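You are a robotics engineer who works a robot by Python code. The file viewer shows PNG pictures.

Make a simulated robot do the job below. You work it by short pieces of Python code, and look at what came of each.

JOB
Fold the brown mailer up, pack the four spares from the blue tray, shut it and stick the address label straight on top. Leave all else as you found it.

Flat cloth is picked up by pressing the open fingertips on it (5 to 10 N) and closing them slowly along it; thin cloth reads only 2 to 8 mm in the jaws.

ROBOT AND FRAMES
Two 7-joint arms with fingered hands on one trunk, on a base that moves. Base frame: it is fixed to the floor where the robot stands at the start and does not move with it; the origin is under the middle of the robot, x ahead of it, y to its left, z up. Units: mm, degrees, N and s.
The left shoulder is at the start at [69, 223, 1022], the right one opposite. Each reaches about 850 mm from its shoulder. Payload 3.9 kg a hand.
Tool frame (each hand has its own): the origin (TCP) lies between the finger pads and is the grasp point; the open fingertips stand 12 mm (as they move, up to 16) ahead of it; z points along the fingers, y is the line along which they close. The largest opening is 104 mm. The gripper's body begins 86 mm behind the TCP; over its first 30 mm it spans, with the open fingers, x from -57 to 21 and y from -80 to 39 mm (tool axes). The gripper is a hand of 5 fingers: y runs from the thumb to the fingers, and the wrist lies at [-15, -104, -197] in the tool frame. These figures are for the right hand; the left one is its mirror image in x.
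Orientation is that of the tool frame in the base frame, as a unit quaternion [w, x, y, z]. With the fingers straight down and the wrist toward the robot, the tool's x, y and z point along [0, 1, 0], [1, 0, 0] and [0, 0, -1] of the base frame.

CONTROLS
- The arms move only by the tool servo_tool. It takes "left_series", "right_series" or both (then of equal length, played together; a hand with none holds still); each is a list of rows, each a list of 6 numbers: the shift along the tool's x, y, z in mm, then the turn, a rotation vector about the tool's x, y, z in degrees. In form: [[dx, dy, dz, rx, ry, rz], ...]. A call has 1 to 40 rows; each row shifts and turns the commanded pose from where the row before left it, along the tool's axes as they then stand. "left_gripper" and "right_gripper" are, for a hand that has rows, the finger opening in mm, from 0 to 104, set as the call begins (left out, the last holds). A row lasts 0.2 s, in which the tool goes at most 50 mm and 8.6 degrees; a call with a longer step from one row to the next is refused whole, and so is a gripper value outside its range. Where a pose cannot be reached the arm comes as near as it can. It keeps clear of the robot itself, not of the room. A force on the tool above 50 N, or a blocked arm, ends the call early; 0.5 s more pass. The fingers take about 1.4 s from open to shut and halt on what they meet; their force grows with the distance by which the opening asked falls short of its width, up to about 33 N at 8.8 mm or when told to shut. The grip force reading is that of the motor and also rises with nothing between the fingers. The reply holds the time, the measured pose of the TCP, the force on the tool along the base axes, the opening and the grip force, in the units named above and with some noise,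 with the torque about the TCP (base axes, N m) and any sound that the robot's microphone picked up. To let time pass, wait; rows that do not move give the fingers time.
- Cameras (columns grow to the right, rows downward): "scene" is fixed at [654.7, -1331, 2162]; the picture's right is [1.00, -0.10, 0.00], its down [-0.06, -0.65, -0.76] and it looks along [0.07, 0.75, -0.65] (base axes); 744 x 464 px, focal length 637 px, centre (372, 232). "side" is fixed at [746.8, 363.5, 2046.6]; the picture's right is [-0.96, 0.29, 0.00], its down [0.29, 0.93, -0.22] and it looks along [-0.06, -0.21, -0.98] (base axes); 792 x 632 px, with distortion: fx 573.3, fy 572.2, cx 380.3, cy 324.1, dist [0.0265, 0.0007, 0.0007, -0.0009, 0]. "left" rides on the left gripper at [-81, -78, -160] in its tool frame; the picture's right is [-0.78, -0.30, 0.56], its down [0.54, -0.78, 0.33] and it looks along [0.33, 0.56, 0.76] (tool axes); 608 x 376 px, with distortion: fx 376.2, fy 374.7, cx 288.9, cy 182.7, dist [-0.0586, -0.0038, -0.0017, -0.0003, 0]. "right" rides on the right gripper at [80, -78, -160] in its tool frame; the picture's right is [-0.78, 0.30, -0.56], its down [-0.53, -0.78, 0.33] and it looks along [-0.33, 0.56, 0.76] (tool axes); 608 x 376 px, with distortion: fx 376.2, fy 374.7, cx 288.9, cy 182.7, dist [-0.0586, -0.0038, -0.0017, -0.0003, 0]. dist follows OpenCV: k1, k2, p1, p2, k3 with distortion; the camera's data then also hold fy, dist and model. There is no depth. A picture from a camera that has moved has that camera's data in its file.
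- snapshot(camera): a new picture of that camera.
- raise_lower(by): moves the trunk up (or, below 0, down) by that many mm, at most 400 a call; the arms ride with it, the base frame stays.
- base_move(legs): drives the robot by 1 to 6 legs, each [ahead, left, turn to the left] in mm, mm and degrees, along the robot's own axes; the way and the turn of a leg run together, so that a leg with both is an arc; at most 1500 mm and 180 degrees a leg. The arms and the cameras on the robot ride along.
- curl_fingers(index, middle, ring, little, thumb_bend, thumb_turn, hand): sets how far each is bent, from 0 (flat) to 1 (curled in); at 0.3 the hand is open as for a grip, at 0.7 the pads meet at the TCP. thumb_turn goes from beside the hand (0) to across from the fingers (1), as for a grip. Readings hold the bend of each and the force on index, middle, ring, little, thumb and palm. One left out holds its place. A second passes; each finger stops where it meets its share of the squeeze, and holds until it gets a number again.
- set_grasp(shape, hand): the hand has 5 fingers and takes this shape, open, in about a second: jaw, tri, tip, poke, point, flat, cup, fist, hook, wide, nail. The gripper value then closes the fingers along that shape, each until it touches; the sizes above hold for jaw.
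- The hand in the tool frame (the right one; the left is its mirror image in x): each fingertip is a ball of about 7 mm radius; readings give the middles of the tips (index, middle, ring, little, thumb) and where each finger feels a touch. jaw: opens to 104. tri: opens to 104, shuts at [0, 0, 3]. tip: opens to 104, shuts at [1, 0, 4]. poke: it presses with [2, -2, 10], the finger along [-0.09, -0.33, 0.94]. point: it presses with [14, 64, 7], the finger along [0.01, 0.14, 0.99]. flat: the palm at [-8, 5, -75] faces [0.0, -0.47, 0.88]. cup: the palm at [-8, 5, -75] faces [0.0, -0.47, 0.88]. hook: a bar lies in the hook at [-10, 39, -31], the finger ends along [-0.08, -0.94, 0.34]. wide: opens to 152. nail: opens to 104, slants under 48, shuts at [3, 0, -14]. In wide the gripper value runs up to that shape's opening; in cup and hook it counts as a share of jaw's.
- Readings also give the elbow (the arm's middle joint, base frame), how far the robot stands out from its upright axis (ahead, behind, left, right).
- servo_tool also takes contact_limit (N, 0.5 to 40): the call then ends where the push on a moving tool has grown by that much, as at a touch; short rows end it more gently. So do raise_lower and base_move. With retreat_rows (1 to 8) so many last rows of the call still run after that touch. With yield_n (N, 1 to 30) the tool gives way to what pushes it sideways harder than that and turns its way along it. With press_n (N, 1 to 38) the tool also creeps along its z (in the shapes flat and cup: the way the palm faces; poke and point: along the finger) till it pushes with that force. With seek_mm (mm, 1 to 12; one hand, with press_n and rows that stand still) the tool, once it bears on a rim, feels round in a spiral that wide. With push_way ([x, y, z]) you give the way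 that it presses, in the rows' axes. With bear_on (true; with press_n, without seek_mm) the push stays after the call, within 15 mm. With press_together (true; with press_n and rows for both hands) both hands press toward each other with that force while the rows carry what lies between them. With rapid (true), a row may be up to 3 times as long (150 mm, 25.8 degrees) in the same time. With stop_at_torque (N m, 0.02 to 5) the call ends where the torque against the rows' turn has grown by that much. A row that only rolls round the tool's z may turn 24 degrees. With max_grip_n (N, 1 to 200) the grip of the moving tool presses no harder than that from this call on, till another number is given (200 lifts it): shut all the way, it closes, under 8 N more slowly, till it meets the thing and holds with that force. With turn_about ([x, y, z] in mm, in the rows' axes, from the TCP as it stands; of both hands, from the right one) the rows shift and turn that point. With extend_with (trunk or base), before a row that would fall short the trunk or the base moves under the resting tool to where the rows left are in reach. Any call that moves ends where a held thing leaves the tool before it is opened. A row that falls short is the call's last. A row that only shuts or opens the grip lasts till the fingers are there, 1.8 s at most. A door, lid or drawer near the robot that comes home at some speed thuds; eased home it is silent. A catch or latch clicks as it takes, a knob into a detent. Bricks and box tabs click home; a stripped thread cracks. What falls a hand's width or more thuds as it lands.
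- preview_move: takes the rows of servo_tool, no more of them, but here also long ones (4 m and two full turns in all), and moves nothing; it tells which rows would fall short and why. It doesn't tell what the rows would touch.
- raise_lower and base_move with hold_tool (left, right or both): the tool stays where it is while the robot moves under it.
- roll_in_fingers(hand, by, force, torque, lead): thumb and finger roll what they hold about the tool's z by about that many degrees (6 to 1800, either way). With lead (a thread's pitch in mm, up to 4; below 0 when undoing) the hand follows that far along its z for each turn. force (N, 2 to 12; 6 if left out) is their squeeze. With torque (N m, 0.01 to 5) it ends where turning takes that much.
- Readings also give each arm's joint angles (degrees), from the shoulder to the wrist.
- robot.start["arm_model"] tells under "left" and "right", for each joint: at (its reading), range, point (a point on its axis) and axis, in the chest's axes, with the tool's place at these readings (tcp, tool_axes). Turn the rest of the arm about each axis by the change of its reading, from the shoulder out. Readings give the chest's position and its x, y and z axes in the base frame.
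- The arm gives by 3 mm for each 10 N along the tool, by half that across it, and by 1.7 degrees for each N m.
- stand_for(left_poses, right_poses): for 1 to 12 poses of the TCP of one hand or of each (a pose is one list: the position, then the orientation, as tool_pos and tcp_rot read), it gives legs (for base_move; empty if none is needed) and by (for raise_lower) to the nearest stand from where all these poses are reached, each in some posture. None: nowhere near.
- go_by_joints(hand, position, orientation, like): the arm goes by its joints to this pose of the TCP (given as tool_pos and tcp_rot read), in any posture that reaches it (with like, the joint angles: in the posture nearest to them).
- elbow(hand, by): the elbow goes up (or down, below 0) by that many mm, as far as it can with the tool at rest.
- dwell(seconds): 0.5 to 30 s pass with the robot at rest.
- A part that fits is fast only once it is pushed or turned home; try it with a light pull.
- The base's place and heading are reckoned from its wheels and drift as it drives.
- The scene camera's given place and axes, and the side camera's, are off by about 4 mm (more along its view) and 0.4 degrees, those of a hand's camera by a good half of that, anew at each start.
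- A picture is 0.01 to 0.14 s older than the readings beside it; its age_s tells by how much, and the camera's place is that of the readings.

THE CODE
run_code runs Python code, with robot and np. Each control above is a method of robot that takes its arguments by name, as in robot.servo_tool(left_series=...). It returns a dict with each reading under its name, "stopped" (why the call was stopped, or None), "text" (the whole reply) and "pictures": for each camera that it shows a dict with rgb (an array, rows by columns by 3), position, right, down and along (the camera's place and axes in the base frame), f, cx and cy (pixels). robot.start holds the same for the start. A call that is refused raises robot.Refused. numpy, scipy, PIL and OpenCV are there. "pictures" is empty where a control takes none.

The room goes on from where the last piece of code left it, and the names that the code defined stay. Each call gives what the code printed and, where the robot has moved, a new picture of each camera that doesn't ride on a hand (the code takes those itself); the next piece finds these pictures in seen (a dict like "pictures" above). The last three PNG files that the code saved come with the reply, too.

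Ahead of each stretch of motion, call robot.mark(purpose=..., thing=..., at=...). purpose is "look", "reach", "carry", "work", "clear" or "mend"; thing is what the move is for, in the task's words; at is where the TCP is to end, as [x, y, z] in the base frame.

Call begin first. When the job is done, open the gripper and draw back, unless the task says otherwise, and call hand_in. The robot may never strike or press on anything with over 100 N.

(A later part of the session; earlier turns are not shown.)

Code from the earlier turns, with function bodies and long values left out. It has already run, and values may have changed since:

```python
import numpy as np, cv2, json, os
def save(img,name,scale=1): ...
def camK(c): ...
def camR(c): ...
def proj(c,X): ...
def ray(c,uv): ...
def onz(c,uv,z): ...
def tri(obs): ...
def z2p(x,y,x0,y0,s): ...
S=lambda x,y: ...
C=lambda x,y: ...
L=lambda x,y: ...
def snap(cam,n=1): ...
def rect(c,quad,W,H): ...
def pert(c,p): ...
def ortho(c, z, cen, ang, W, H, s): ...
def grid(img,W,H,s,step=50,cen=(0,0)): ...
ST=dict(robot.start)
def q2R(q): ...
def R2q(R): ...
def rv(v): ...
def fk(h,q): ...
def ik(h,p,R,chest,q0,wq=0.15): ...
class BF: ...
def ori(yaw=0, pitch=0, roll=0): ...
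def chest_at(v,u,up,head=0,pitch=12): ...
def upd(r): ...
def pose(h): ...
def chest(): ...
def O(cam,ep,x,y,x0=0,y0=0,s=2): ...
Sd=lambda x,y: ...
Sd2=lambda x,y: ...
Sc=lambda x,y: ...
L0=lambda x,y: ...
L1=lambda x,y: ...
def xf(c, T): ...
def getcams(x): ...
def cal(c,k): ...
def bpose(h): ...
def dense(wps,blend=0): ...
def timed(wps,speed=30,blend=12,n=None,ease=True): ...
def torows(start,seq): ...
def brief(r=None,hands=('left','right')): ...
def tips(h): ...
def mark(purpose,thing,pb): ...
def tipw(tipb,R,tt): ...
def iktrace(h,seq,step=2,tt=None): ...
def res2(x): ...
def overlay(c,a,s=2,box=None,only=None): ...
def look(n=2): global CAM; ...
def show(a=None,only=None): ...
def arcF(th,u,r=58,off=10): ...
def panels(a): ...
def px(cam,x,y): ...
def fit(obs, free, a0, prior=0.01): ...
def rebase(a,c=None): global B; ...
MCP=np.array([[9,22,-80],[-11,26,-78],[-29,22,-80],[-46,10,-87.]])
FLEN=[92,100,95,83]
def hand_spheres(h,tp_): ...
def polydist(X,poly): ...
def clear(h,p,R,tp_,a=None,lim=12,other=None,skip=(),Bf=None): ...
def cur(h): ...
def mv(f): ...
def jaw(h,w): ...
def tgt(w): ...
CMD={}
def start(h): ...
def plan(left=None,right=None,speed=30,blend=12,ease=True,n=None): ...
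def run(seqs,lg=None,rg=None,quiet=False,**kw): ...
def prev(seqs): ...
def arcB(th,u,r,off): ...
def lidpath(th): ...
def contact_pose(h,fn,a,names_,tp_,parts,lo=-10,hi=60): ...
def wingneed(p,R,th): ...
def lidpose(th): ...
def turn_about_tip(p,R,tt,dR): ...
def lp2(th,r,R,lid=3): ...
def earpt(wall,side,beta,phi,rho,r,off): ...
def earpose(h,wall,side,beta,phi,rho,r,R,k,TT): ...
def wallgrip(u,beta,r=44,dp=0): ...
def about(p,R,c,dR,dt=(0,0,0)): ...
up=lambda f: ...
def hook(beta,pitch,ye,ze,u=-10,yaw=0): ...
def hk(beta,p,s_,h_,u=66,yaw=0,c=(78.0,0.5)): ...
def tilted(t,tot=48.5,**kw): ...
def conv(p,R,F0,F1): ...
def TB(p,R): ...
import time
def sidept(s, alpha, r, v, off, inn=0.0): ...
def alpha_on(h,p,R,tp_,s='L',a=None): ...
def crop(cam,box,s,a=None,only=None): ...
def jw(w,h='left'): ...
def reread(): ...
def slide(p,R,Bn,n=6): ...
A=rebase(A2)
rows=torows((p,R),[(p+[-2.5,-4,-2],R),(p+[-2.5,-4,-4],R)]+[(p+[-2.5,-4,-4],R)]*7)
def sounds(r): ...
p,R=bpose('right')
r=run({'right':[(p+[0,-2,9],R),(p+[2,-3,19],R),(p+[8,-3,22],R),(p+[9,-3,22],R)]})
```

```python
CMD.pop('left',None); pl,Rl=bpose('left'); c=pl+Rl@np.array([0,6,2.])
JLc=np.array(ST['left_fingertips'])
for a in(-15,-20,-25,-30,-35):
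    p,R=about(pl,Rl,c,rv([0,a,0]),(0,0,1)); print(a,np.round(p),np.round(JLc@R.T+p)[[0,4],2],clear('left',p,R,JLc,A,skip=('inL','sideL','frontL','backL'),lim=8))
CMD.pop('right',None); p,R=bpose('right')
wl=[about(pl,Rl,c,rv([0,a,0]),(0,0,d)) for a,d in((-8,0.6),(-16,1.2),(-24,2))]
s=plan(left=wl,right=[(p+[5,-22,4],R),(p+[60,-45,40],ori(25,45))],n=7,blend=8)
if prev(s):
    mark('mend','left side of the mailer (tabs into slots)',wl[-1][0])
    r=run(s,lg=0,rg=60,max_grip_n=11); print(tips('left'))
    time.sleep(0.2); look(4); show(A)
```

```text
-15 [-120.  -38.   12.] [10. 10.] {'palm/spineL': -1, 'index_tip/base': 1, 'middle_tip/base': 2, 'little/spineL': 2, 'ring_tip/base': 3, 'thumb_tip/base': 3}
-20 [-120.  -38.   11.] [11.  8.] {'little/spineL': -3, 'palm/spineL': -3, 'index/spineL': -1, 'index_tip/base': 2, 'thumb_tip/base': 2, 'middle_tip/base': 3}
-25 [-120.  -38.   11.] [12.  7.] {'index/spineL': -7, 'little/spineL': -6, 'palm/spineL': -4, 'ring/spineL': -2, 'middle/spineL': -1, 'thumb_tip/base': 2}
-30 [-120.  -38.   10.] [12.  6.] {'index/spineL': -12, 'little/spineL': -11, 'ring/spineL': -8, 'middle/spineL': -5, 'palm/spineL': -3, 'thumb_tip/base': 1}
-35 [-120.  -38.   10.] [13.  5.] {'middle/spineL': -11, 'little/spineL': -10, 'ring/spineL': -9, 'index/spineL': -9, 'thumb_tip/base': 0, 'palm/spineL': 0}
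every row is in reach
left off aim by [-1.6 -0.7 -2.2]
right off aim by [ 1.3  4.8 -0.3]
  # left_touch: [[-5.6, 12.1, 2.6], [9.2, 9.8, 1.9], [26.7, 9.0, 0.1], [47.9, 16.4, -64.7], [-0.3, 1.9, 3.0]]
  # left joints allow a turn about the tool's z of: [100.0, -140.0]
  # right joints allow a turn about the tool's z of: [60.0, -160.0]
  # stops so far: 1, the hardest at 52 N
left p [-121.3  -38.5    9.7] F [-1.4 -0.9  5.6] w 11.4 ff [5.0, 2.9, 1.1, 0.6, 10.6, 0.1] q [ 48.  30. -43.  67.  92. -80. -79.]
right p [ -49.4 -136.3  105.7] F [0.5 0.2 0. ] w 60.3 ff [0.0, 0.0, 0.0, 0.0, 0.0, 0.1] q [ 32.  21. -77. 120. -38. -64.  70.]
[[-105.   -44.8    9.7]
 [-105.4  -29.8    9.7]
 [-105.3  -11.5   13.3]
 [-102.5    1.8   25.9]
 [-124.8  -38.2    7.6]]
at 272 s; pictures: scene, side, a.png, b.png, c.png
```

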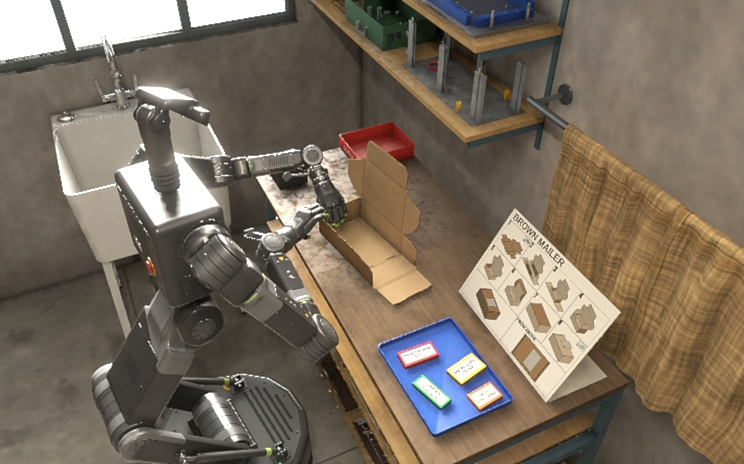

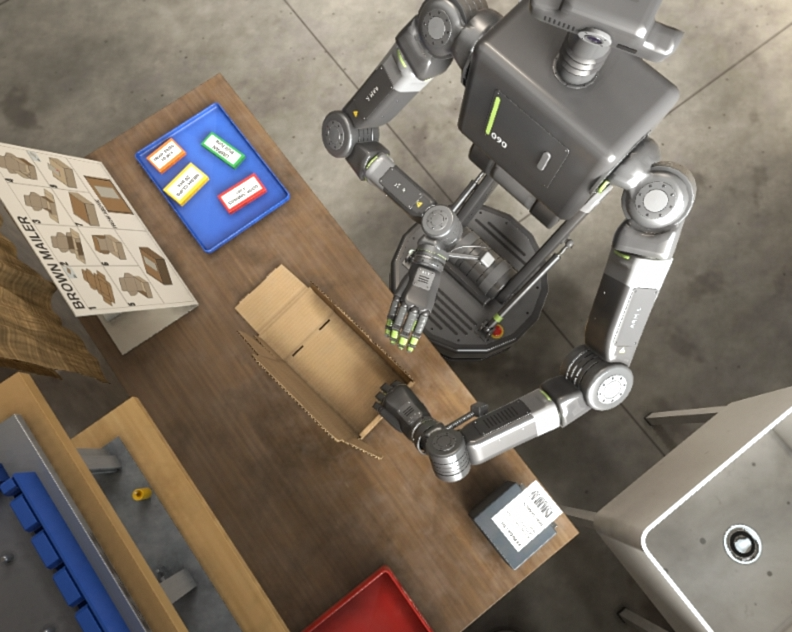

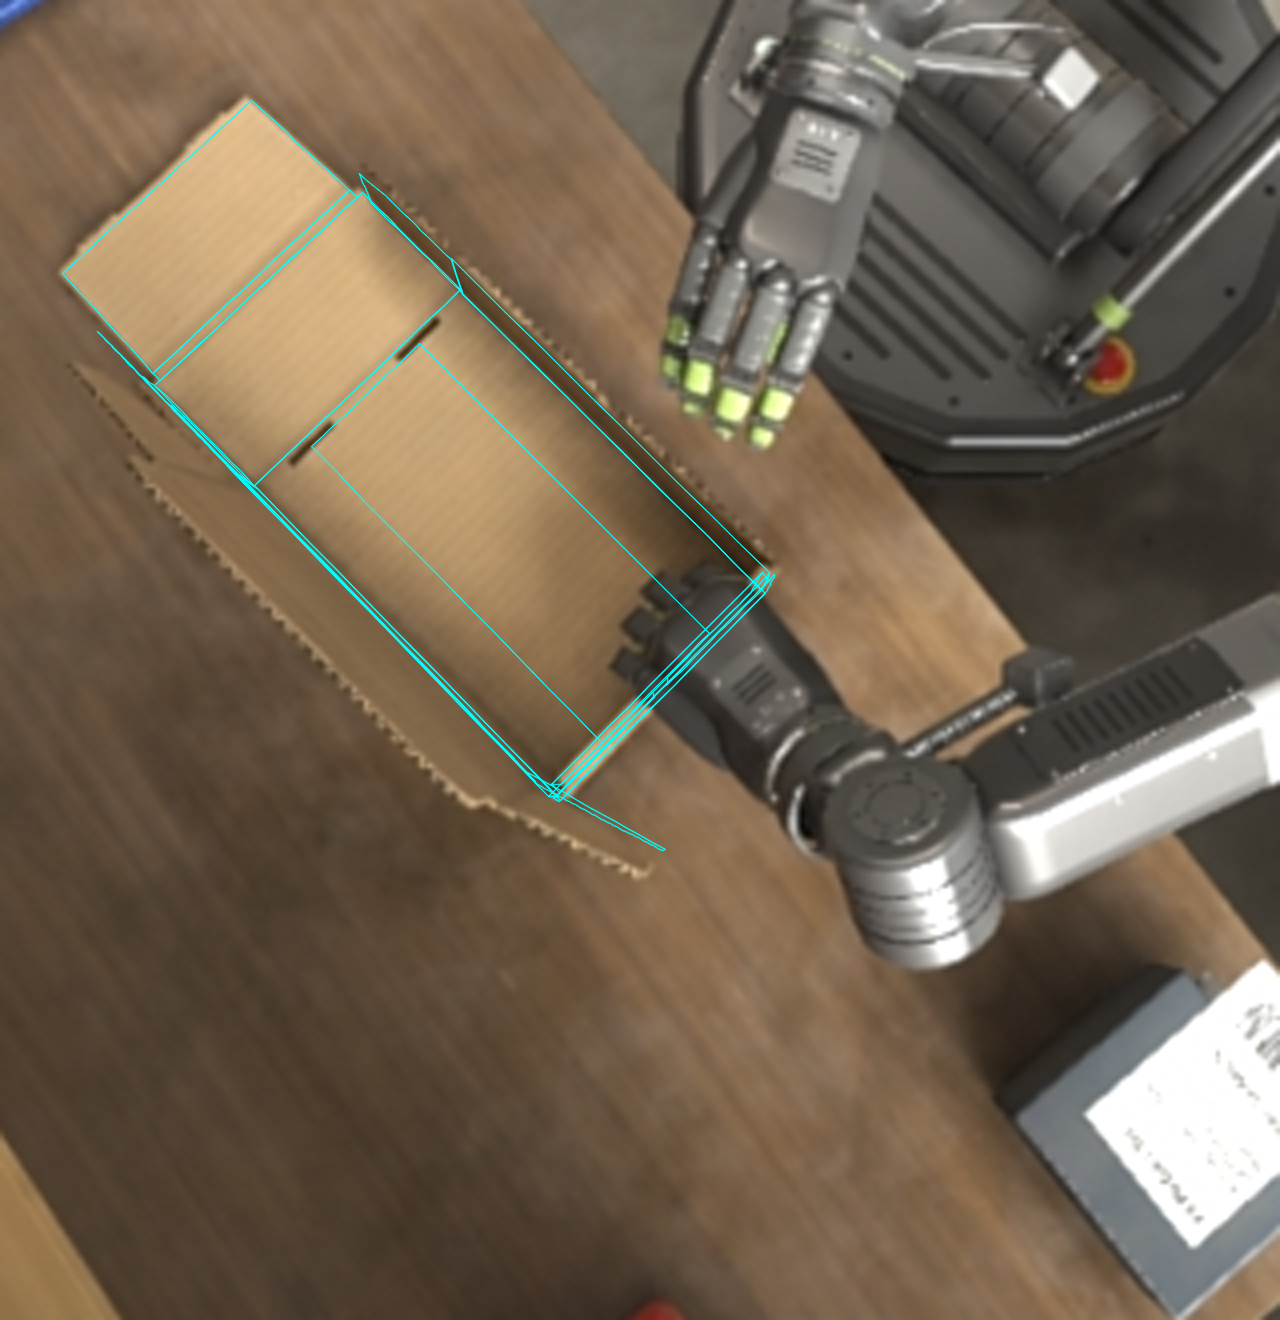

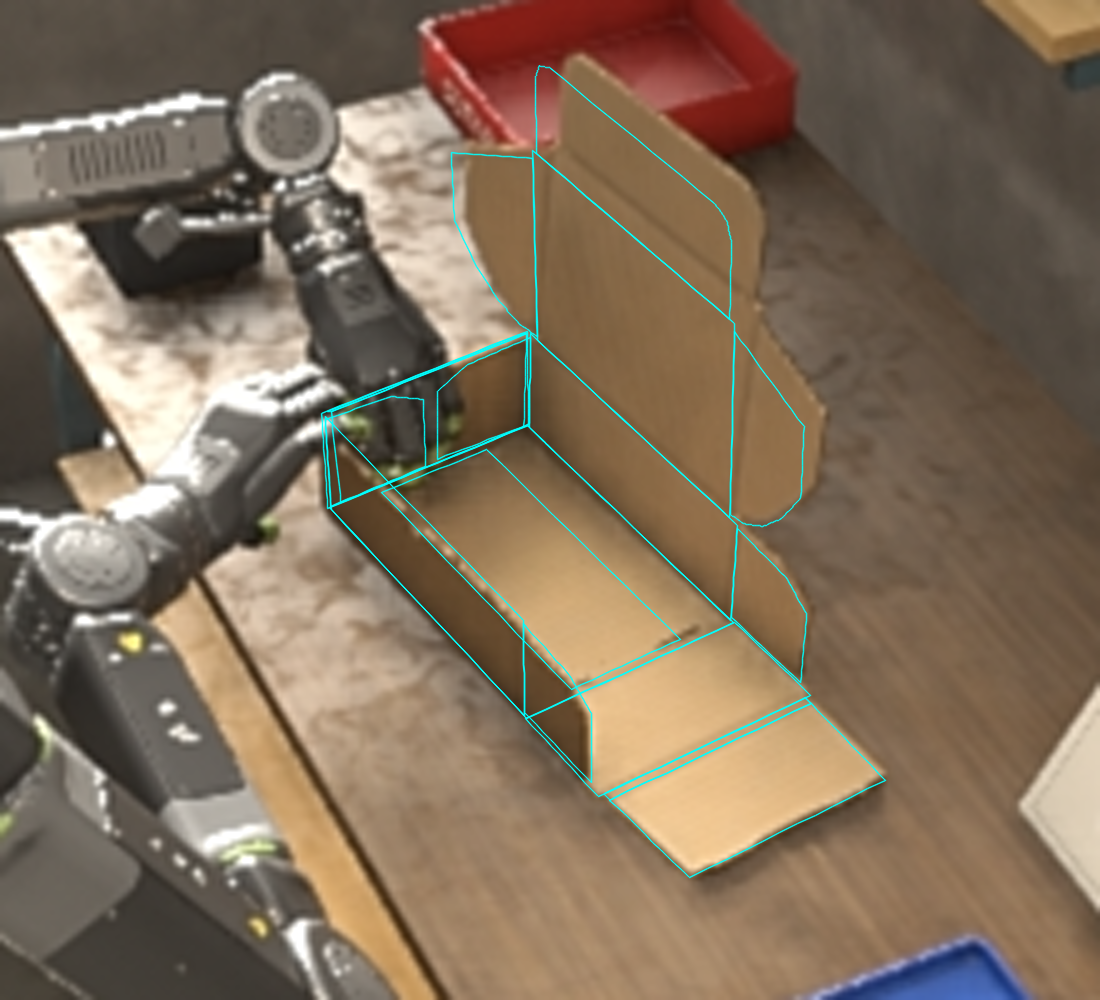

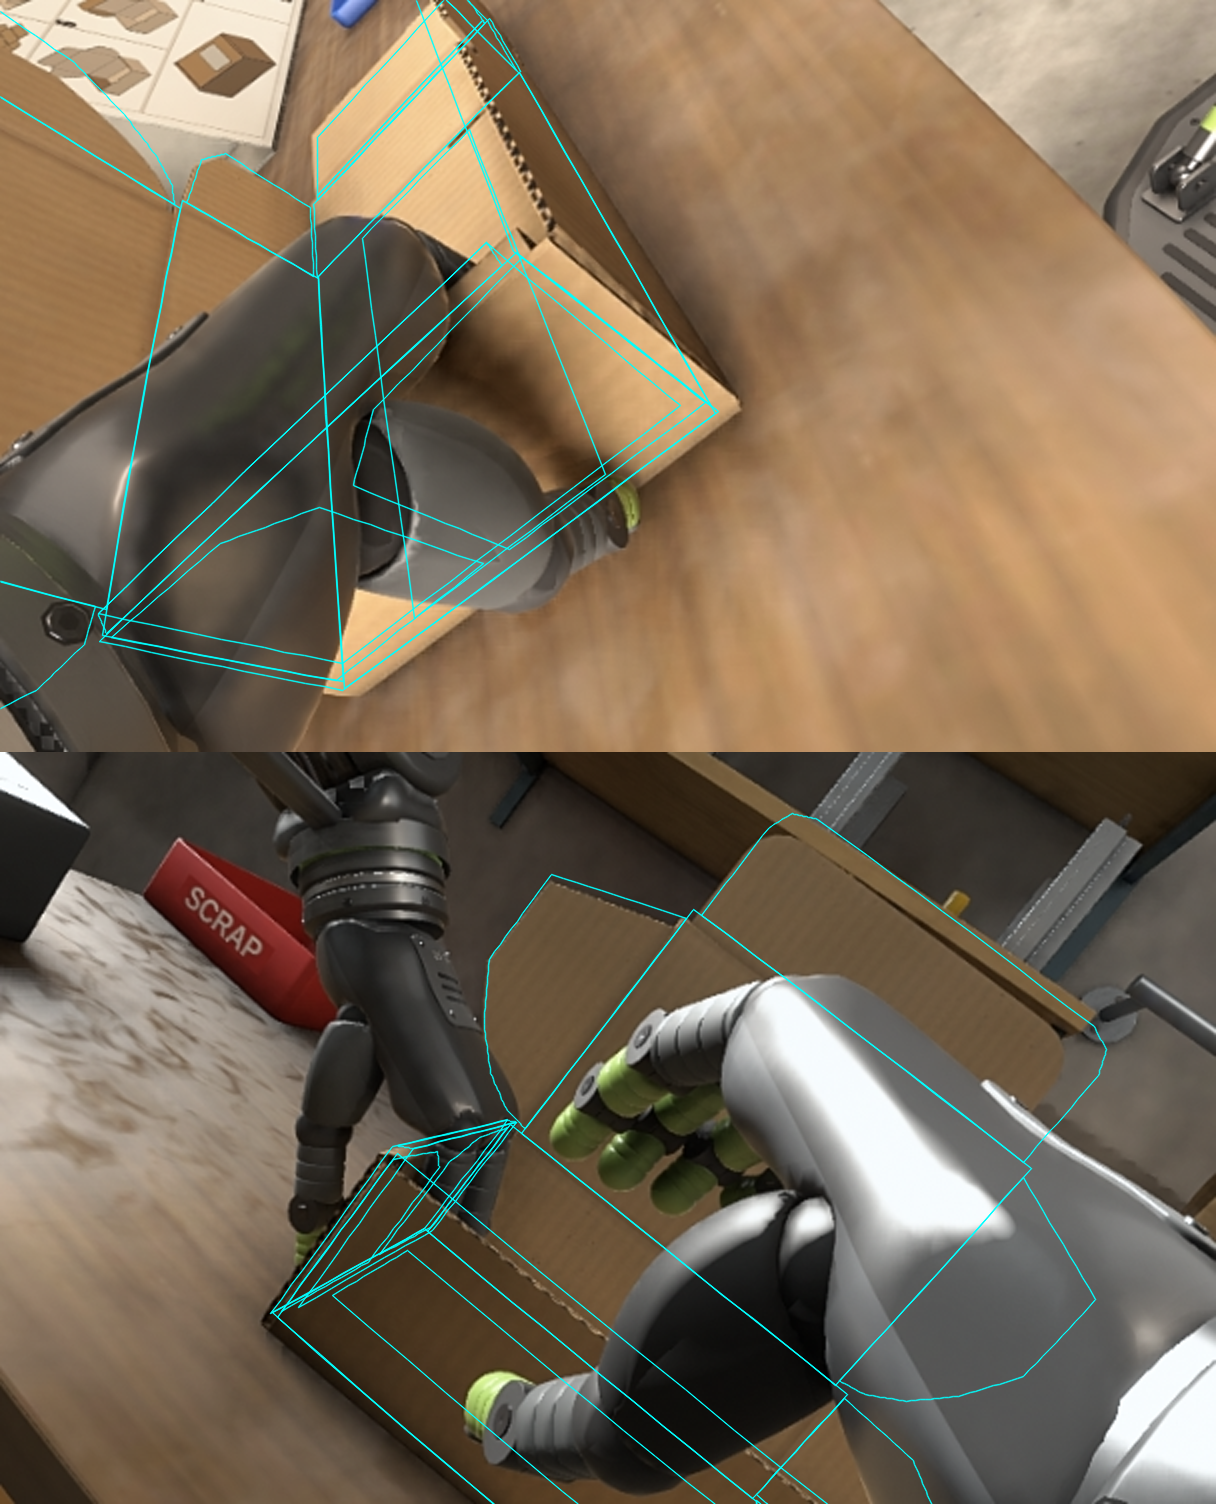

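```python
look(3); show(A)
brief()
```

```text
left p [-121.3  -38.5    9.7] F [-1.4 -0.9  5.6] w 11.4 ff [5.0, 2.9, 1.1, 0.6, 10.6, 0.1] q [ 48.  30. -43.  67.  92. -80. -79.]
right p [ -49.4 -136.3  105.7] F [0.5 0.2 0. ] w 60.3 ff [0.0, 0.0, 0.0, 0.0, 0.0, 0.1] q [ 32.  21. -77. 120. -38. -64.  70.]
at 272 s; pictures: a.png, b.png, c.png
```

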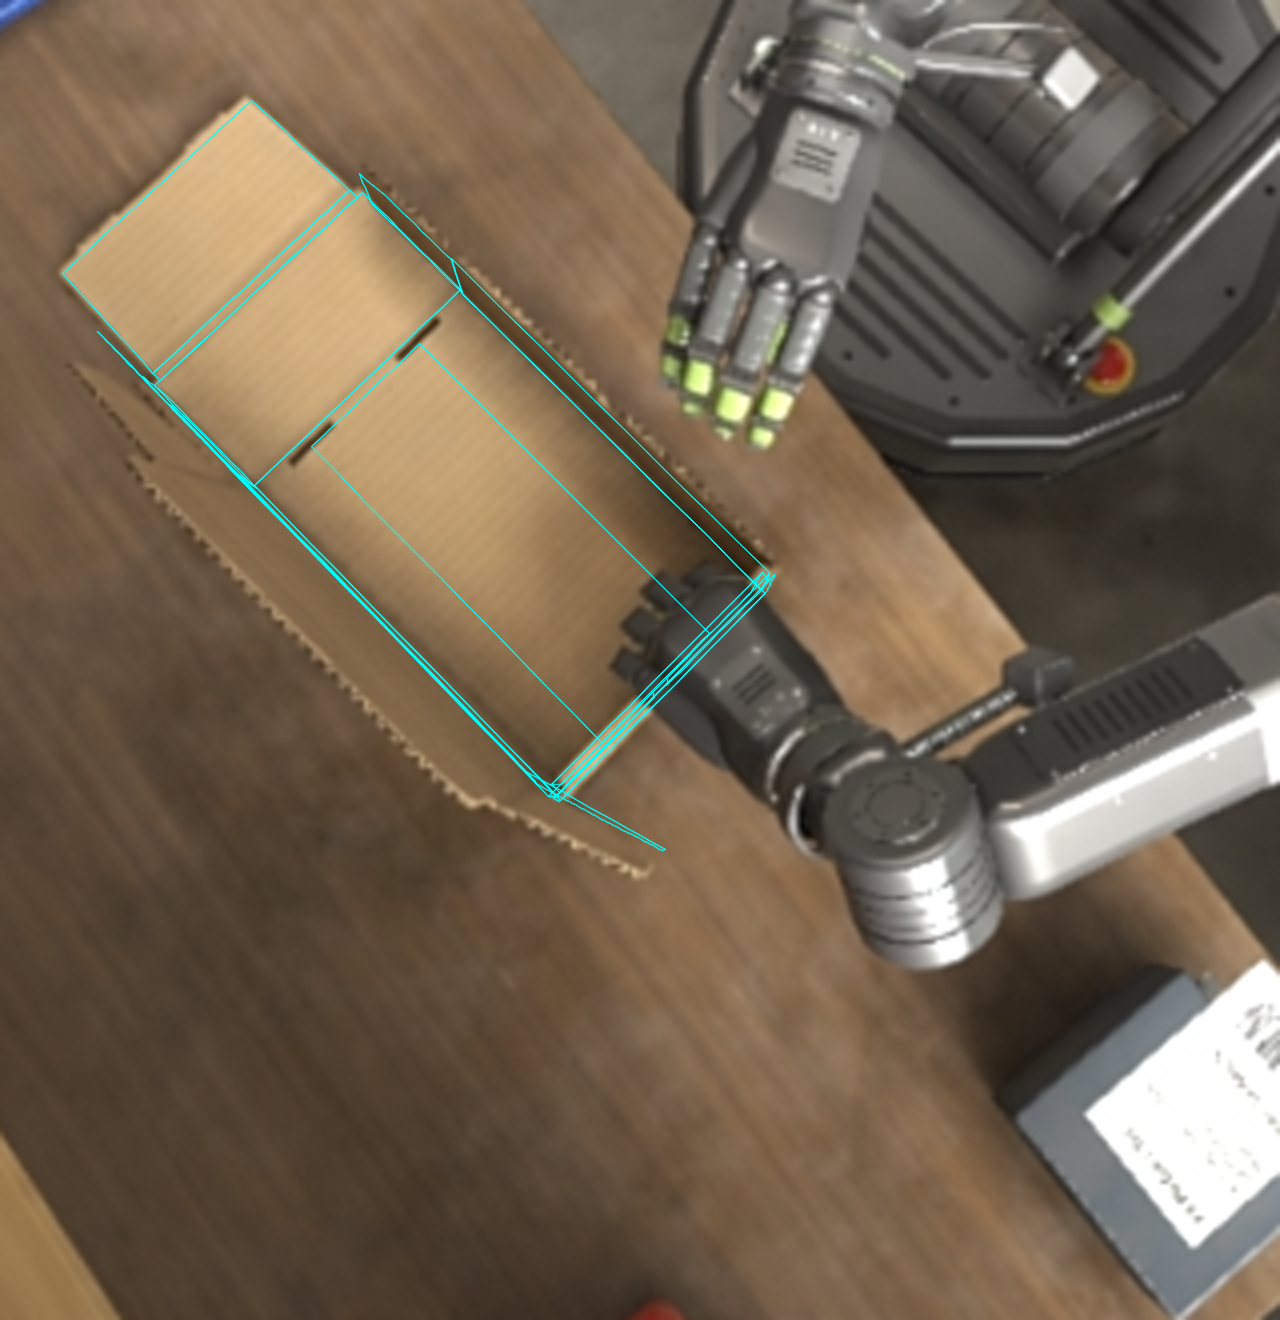

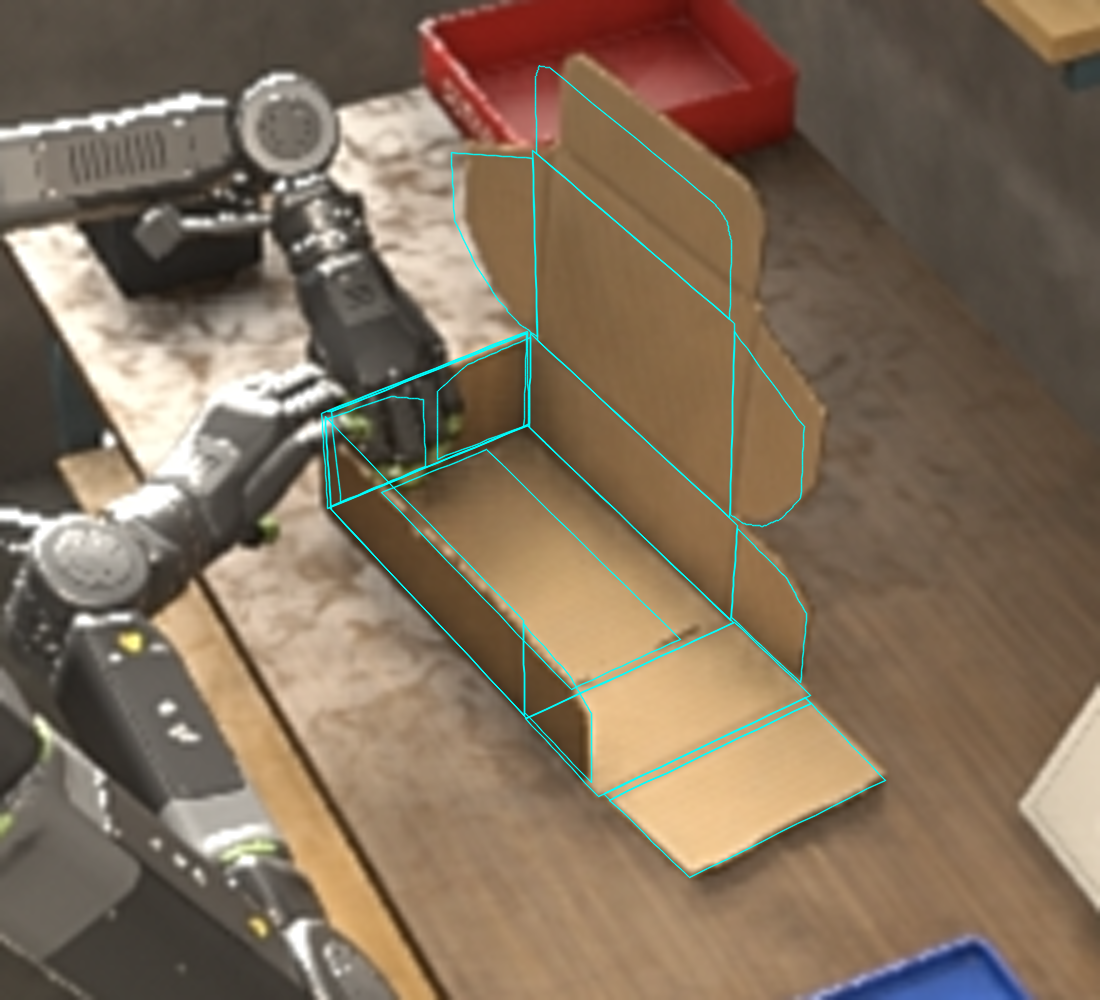

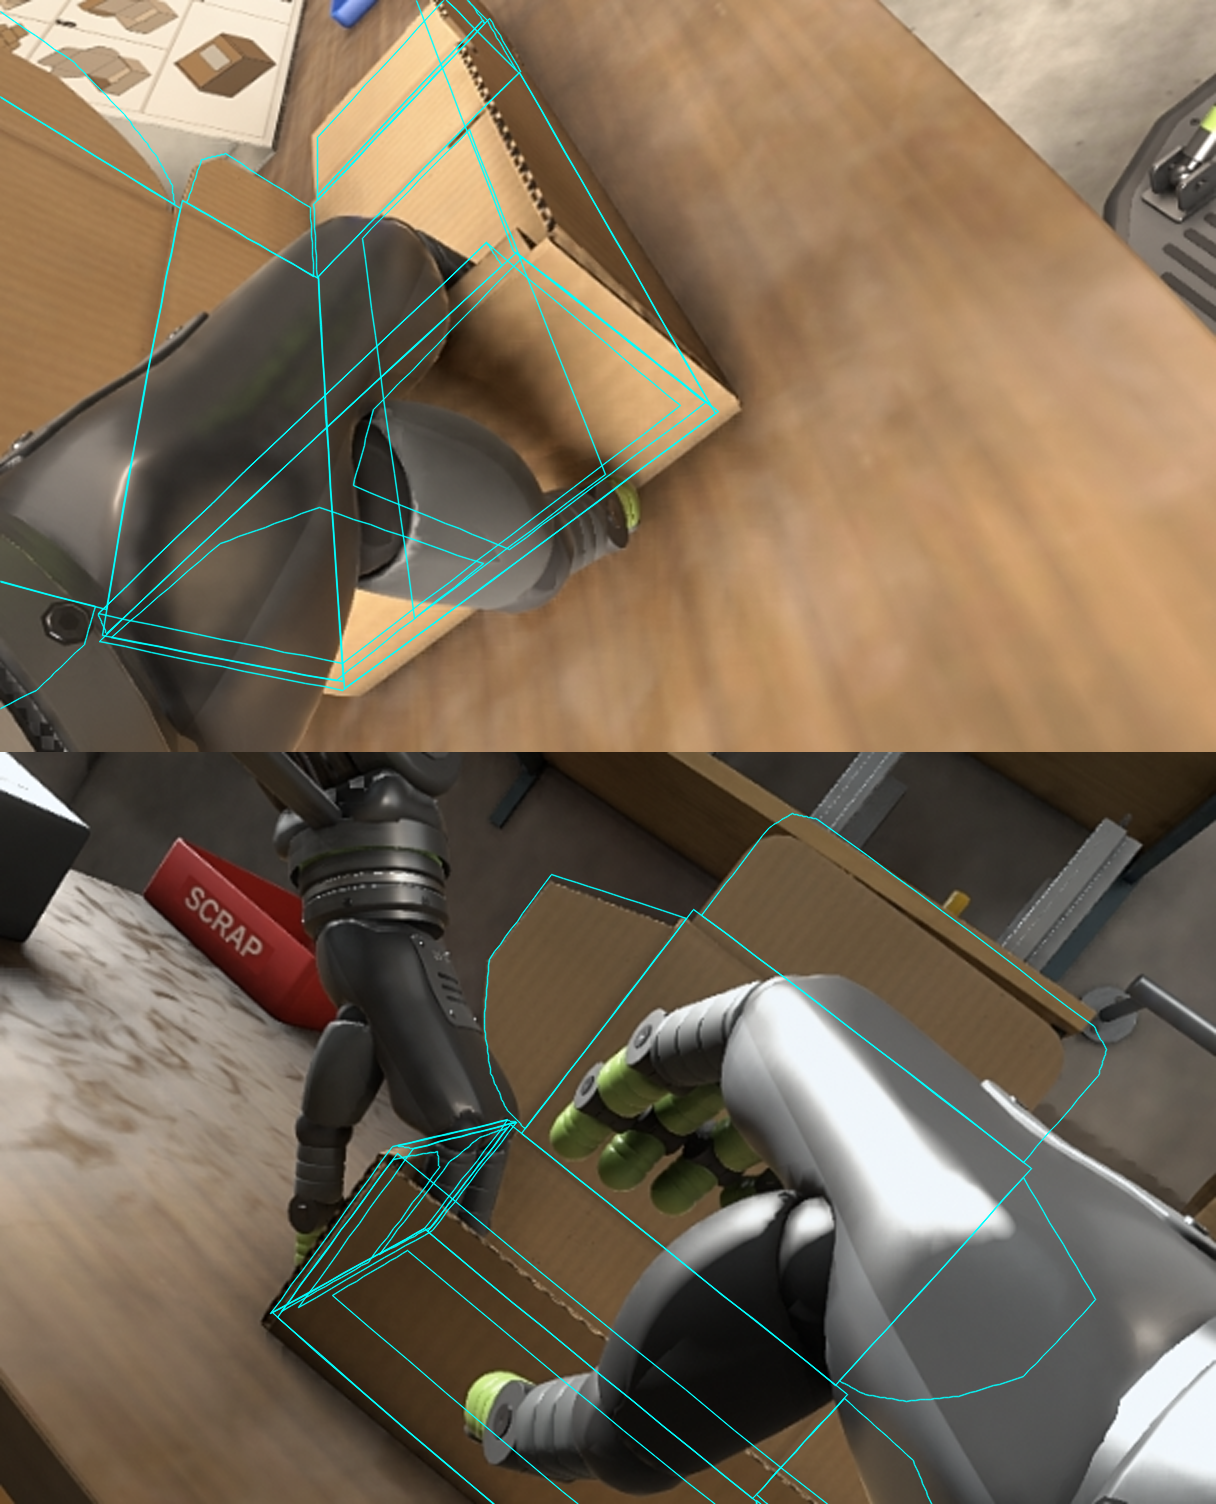

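```python
print(ST.keys()); print(ST['text'])
print(MCP,FLEN)
print(tips('left').round(1))
p,R=bpose('left'); print(p,R.round(3)); print(start('left'))
print(clear('left',p,R,cur('left')[2] if len(cur('left'))>2 else None,A) if False else cur('left'))
```

```text
dict_keys(['stopped', 'text', 'time_s', 'left_tool_pos', 'left_tcp_rot', 'left_wrist_force', 'left_torque', 'left_gripper_width', 'left_finger_force', 'left_shape', 'left_bend', 'left_finger forces', 'left_fingertips', 'left_joint angles', 'left_elbow', 'right_tool_pos', 'right_tcp_rot', 'right_wrist_force', 'right_torque', 'right_gripper_width', 'right_finger_force', 'right_shape', 'right_bend', 'right_finger forces', 'right_fingertips', 'right_joint angles', 'right_elbow', 'trunk travel left (down, up)', 'robot x, y, heading', 'stands out', 'chest position', 'chest axes', 'pictures', 'arm_model', "left joints allow a turn about the tool's z of", "right joints allow a turn about the tool's z of", 'left_mean force', 'right_mean force', 'right_still pressing with', 'right_touch', 'left_touch', 'stops so far', 'stopped in row 10 (left hand)', 'taken', 'stopped in row 8 (right hand)', 'left_still pressing with'])
time_s: 0.0
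left_tool_pos: [358.4, 487.9, 1089.5]
left_tcp_rot: [0.0, 0.707, 0.707, -0.002]
left_wrist_force: [-0.5, 0.5, -0.4]
left_torque: [0.0, -0.01, 0.02]
left_gripper_width: 103.6
left_finger_force: 0.1
left_shape: jaw
left_bend: [0.3, 0.3, 0.3, 0.3, 0.3, 0.97]
left_finger forces: [0.0, 0.1, 0.0, 0.0, 0.1, 0.1]
left_fingertips: [[-6.6, 57.8, 2.0], [11.7, 58.5, 4.0], [28.3, 60.8, 1.0], [42.1, 56.3, -19.1], [0.2, -58.9, 1.7]]
left_joint angles: [24.8, 91.3, 41.6, 102.5, 95.1, -106.8, 13.9]
left_elbow: [79.3, 549.2, 1048.9]
right_tool_pos: [437.9, 10.0, 1069.1]
right_tcp_rot: [-0.001, 0.707, 0.707, 0.0]
right_wrist_force: [-0.2, 0.0, 0.6]
right_torque: [-0.01, 0.01, -0.05]
right_gripper_width: 103.4
right_finger_force: 0.1
right_shape: jaw
right_bend: [0.3, 0.3, 0.3, 0.3, 0.3, 0.97]
right_finger forces: [0.0, 0.0, 0.0, 0.1, 0.0, 0.0]
right_fingertips: [[5.5, 58.0, 3.3], [-10.6, 59.4, 3.8], [-28.6, 59.1, 0.3], [-42.4, 57.5, -18.3], [0.3, -59.5, 2.8]]
right_joint angles: [123.5, 13.8, -65.5, 104.2, -100.4, 113.1, -95.0]
right_elbow: [362.5, -284.1, 1148.5]
trunk travel left (down, up): [-150.0, 241.0]
robot x, y, heading: [-0.8, 1.8, -0.0]
stands out: [513.0, 432.0, 611.0, 347.0]
chest position: [30.9, 1.9, 1028.3]
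chest axes: [[0.9784, -0.0004, -0.2069], [0.0, 1.0, -0.0021], [0.2069, 0.0021, 0.9784]]
[[  9.  22. -80.]
 [-11.  26. -78.]
 [-29.  22. -80.]
 [-46.  10. -87.]] [92, 100, 95, 83]
[[-105.   -44.8    9.7]
 [-105.4  -29.8    9.7]
 [-105.3  -11.5   13.3]
 [-102.5    1.8   25.9]
 [-124.8  -38.2    7.6]]
[-121.3  -38.5    9.7] [[ 0.1  1.   0.2]
 [ 1.  -0.1  0. ]
 [ 0.   0.2 -1. ]]
(array([-119.7,  -37.8,   11.9]), array([[ 0.1,  1. ,  0.2],
       [ 1. , -0.1,  0. ],
       [ 0. ,  0.2, -1. ]]))
('left', array([-121.3,  -38.5,    9.7]), array([[ 0.1,  1. ,  0.2],
       [ 1. , -0.1,  0. ],
       [ 0. ,  0.2, -1. ]]), array([[ -4.9,  16.6,   2.6],
       [ 10. ,  14.9,   2.7],
       [ 28.4,  13.8,  -0.6],
       [ 42.2,  17.4, -12.4],
       [ -0.1,  -3.8,   1.5]]))
at 272 s; pictures: none, as the robot has not moved
```

```python
p,R=bpose('left')
mark('work','left inner flap, tabs into slots',p+[0,0,-3])
r=upd(robot.servo_tool(left_series=[[0]*6]*7,press_n=30,push_way=list(R.T@np.array([0,0,-1.])),bear_on=True))
CMD.pop('left',None)
brief(r,['left']); print(sounds(r)); print(tips('left').round(1))
look(3); show(A)
```

```text
# left_mean force: [-3.33, 3.24, 23.22]
  # left_touch: [[-8.0, 15.8, 7.7], [9.6, 11.4, 4.1], [27.1, 9.1, 0.4], [47.2, 17.5, -66.0], [-1.7, -1.3, 6.8]]
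  # right_mean force: [0.11, -0.02, 0.05]
  # left joints allow a turn about the tool's z of: [100.0, -130.0]
  # stops so far: 1, the hardest at 52 N
left p [-123.2  -37.2    8.3] F [-6.  -2.9 31.5] w 12.0 ff [13.2, 3.4, 1.7, 1.7, 23.6, 0.1] q [ 48.  29. -43.  65.  93. -80. -80.]
[]
[[-105.9  -45.     8.6]
 [-105.5  -27.7    8.1]
 [-105.4  -11.1   12.4]
 [-104.2    2.8   24.9]
 [-125.2  -38.     7.3]]
at 274 s; pictures: scene, side, a.png, b.png, c.png
```

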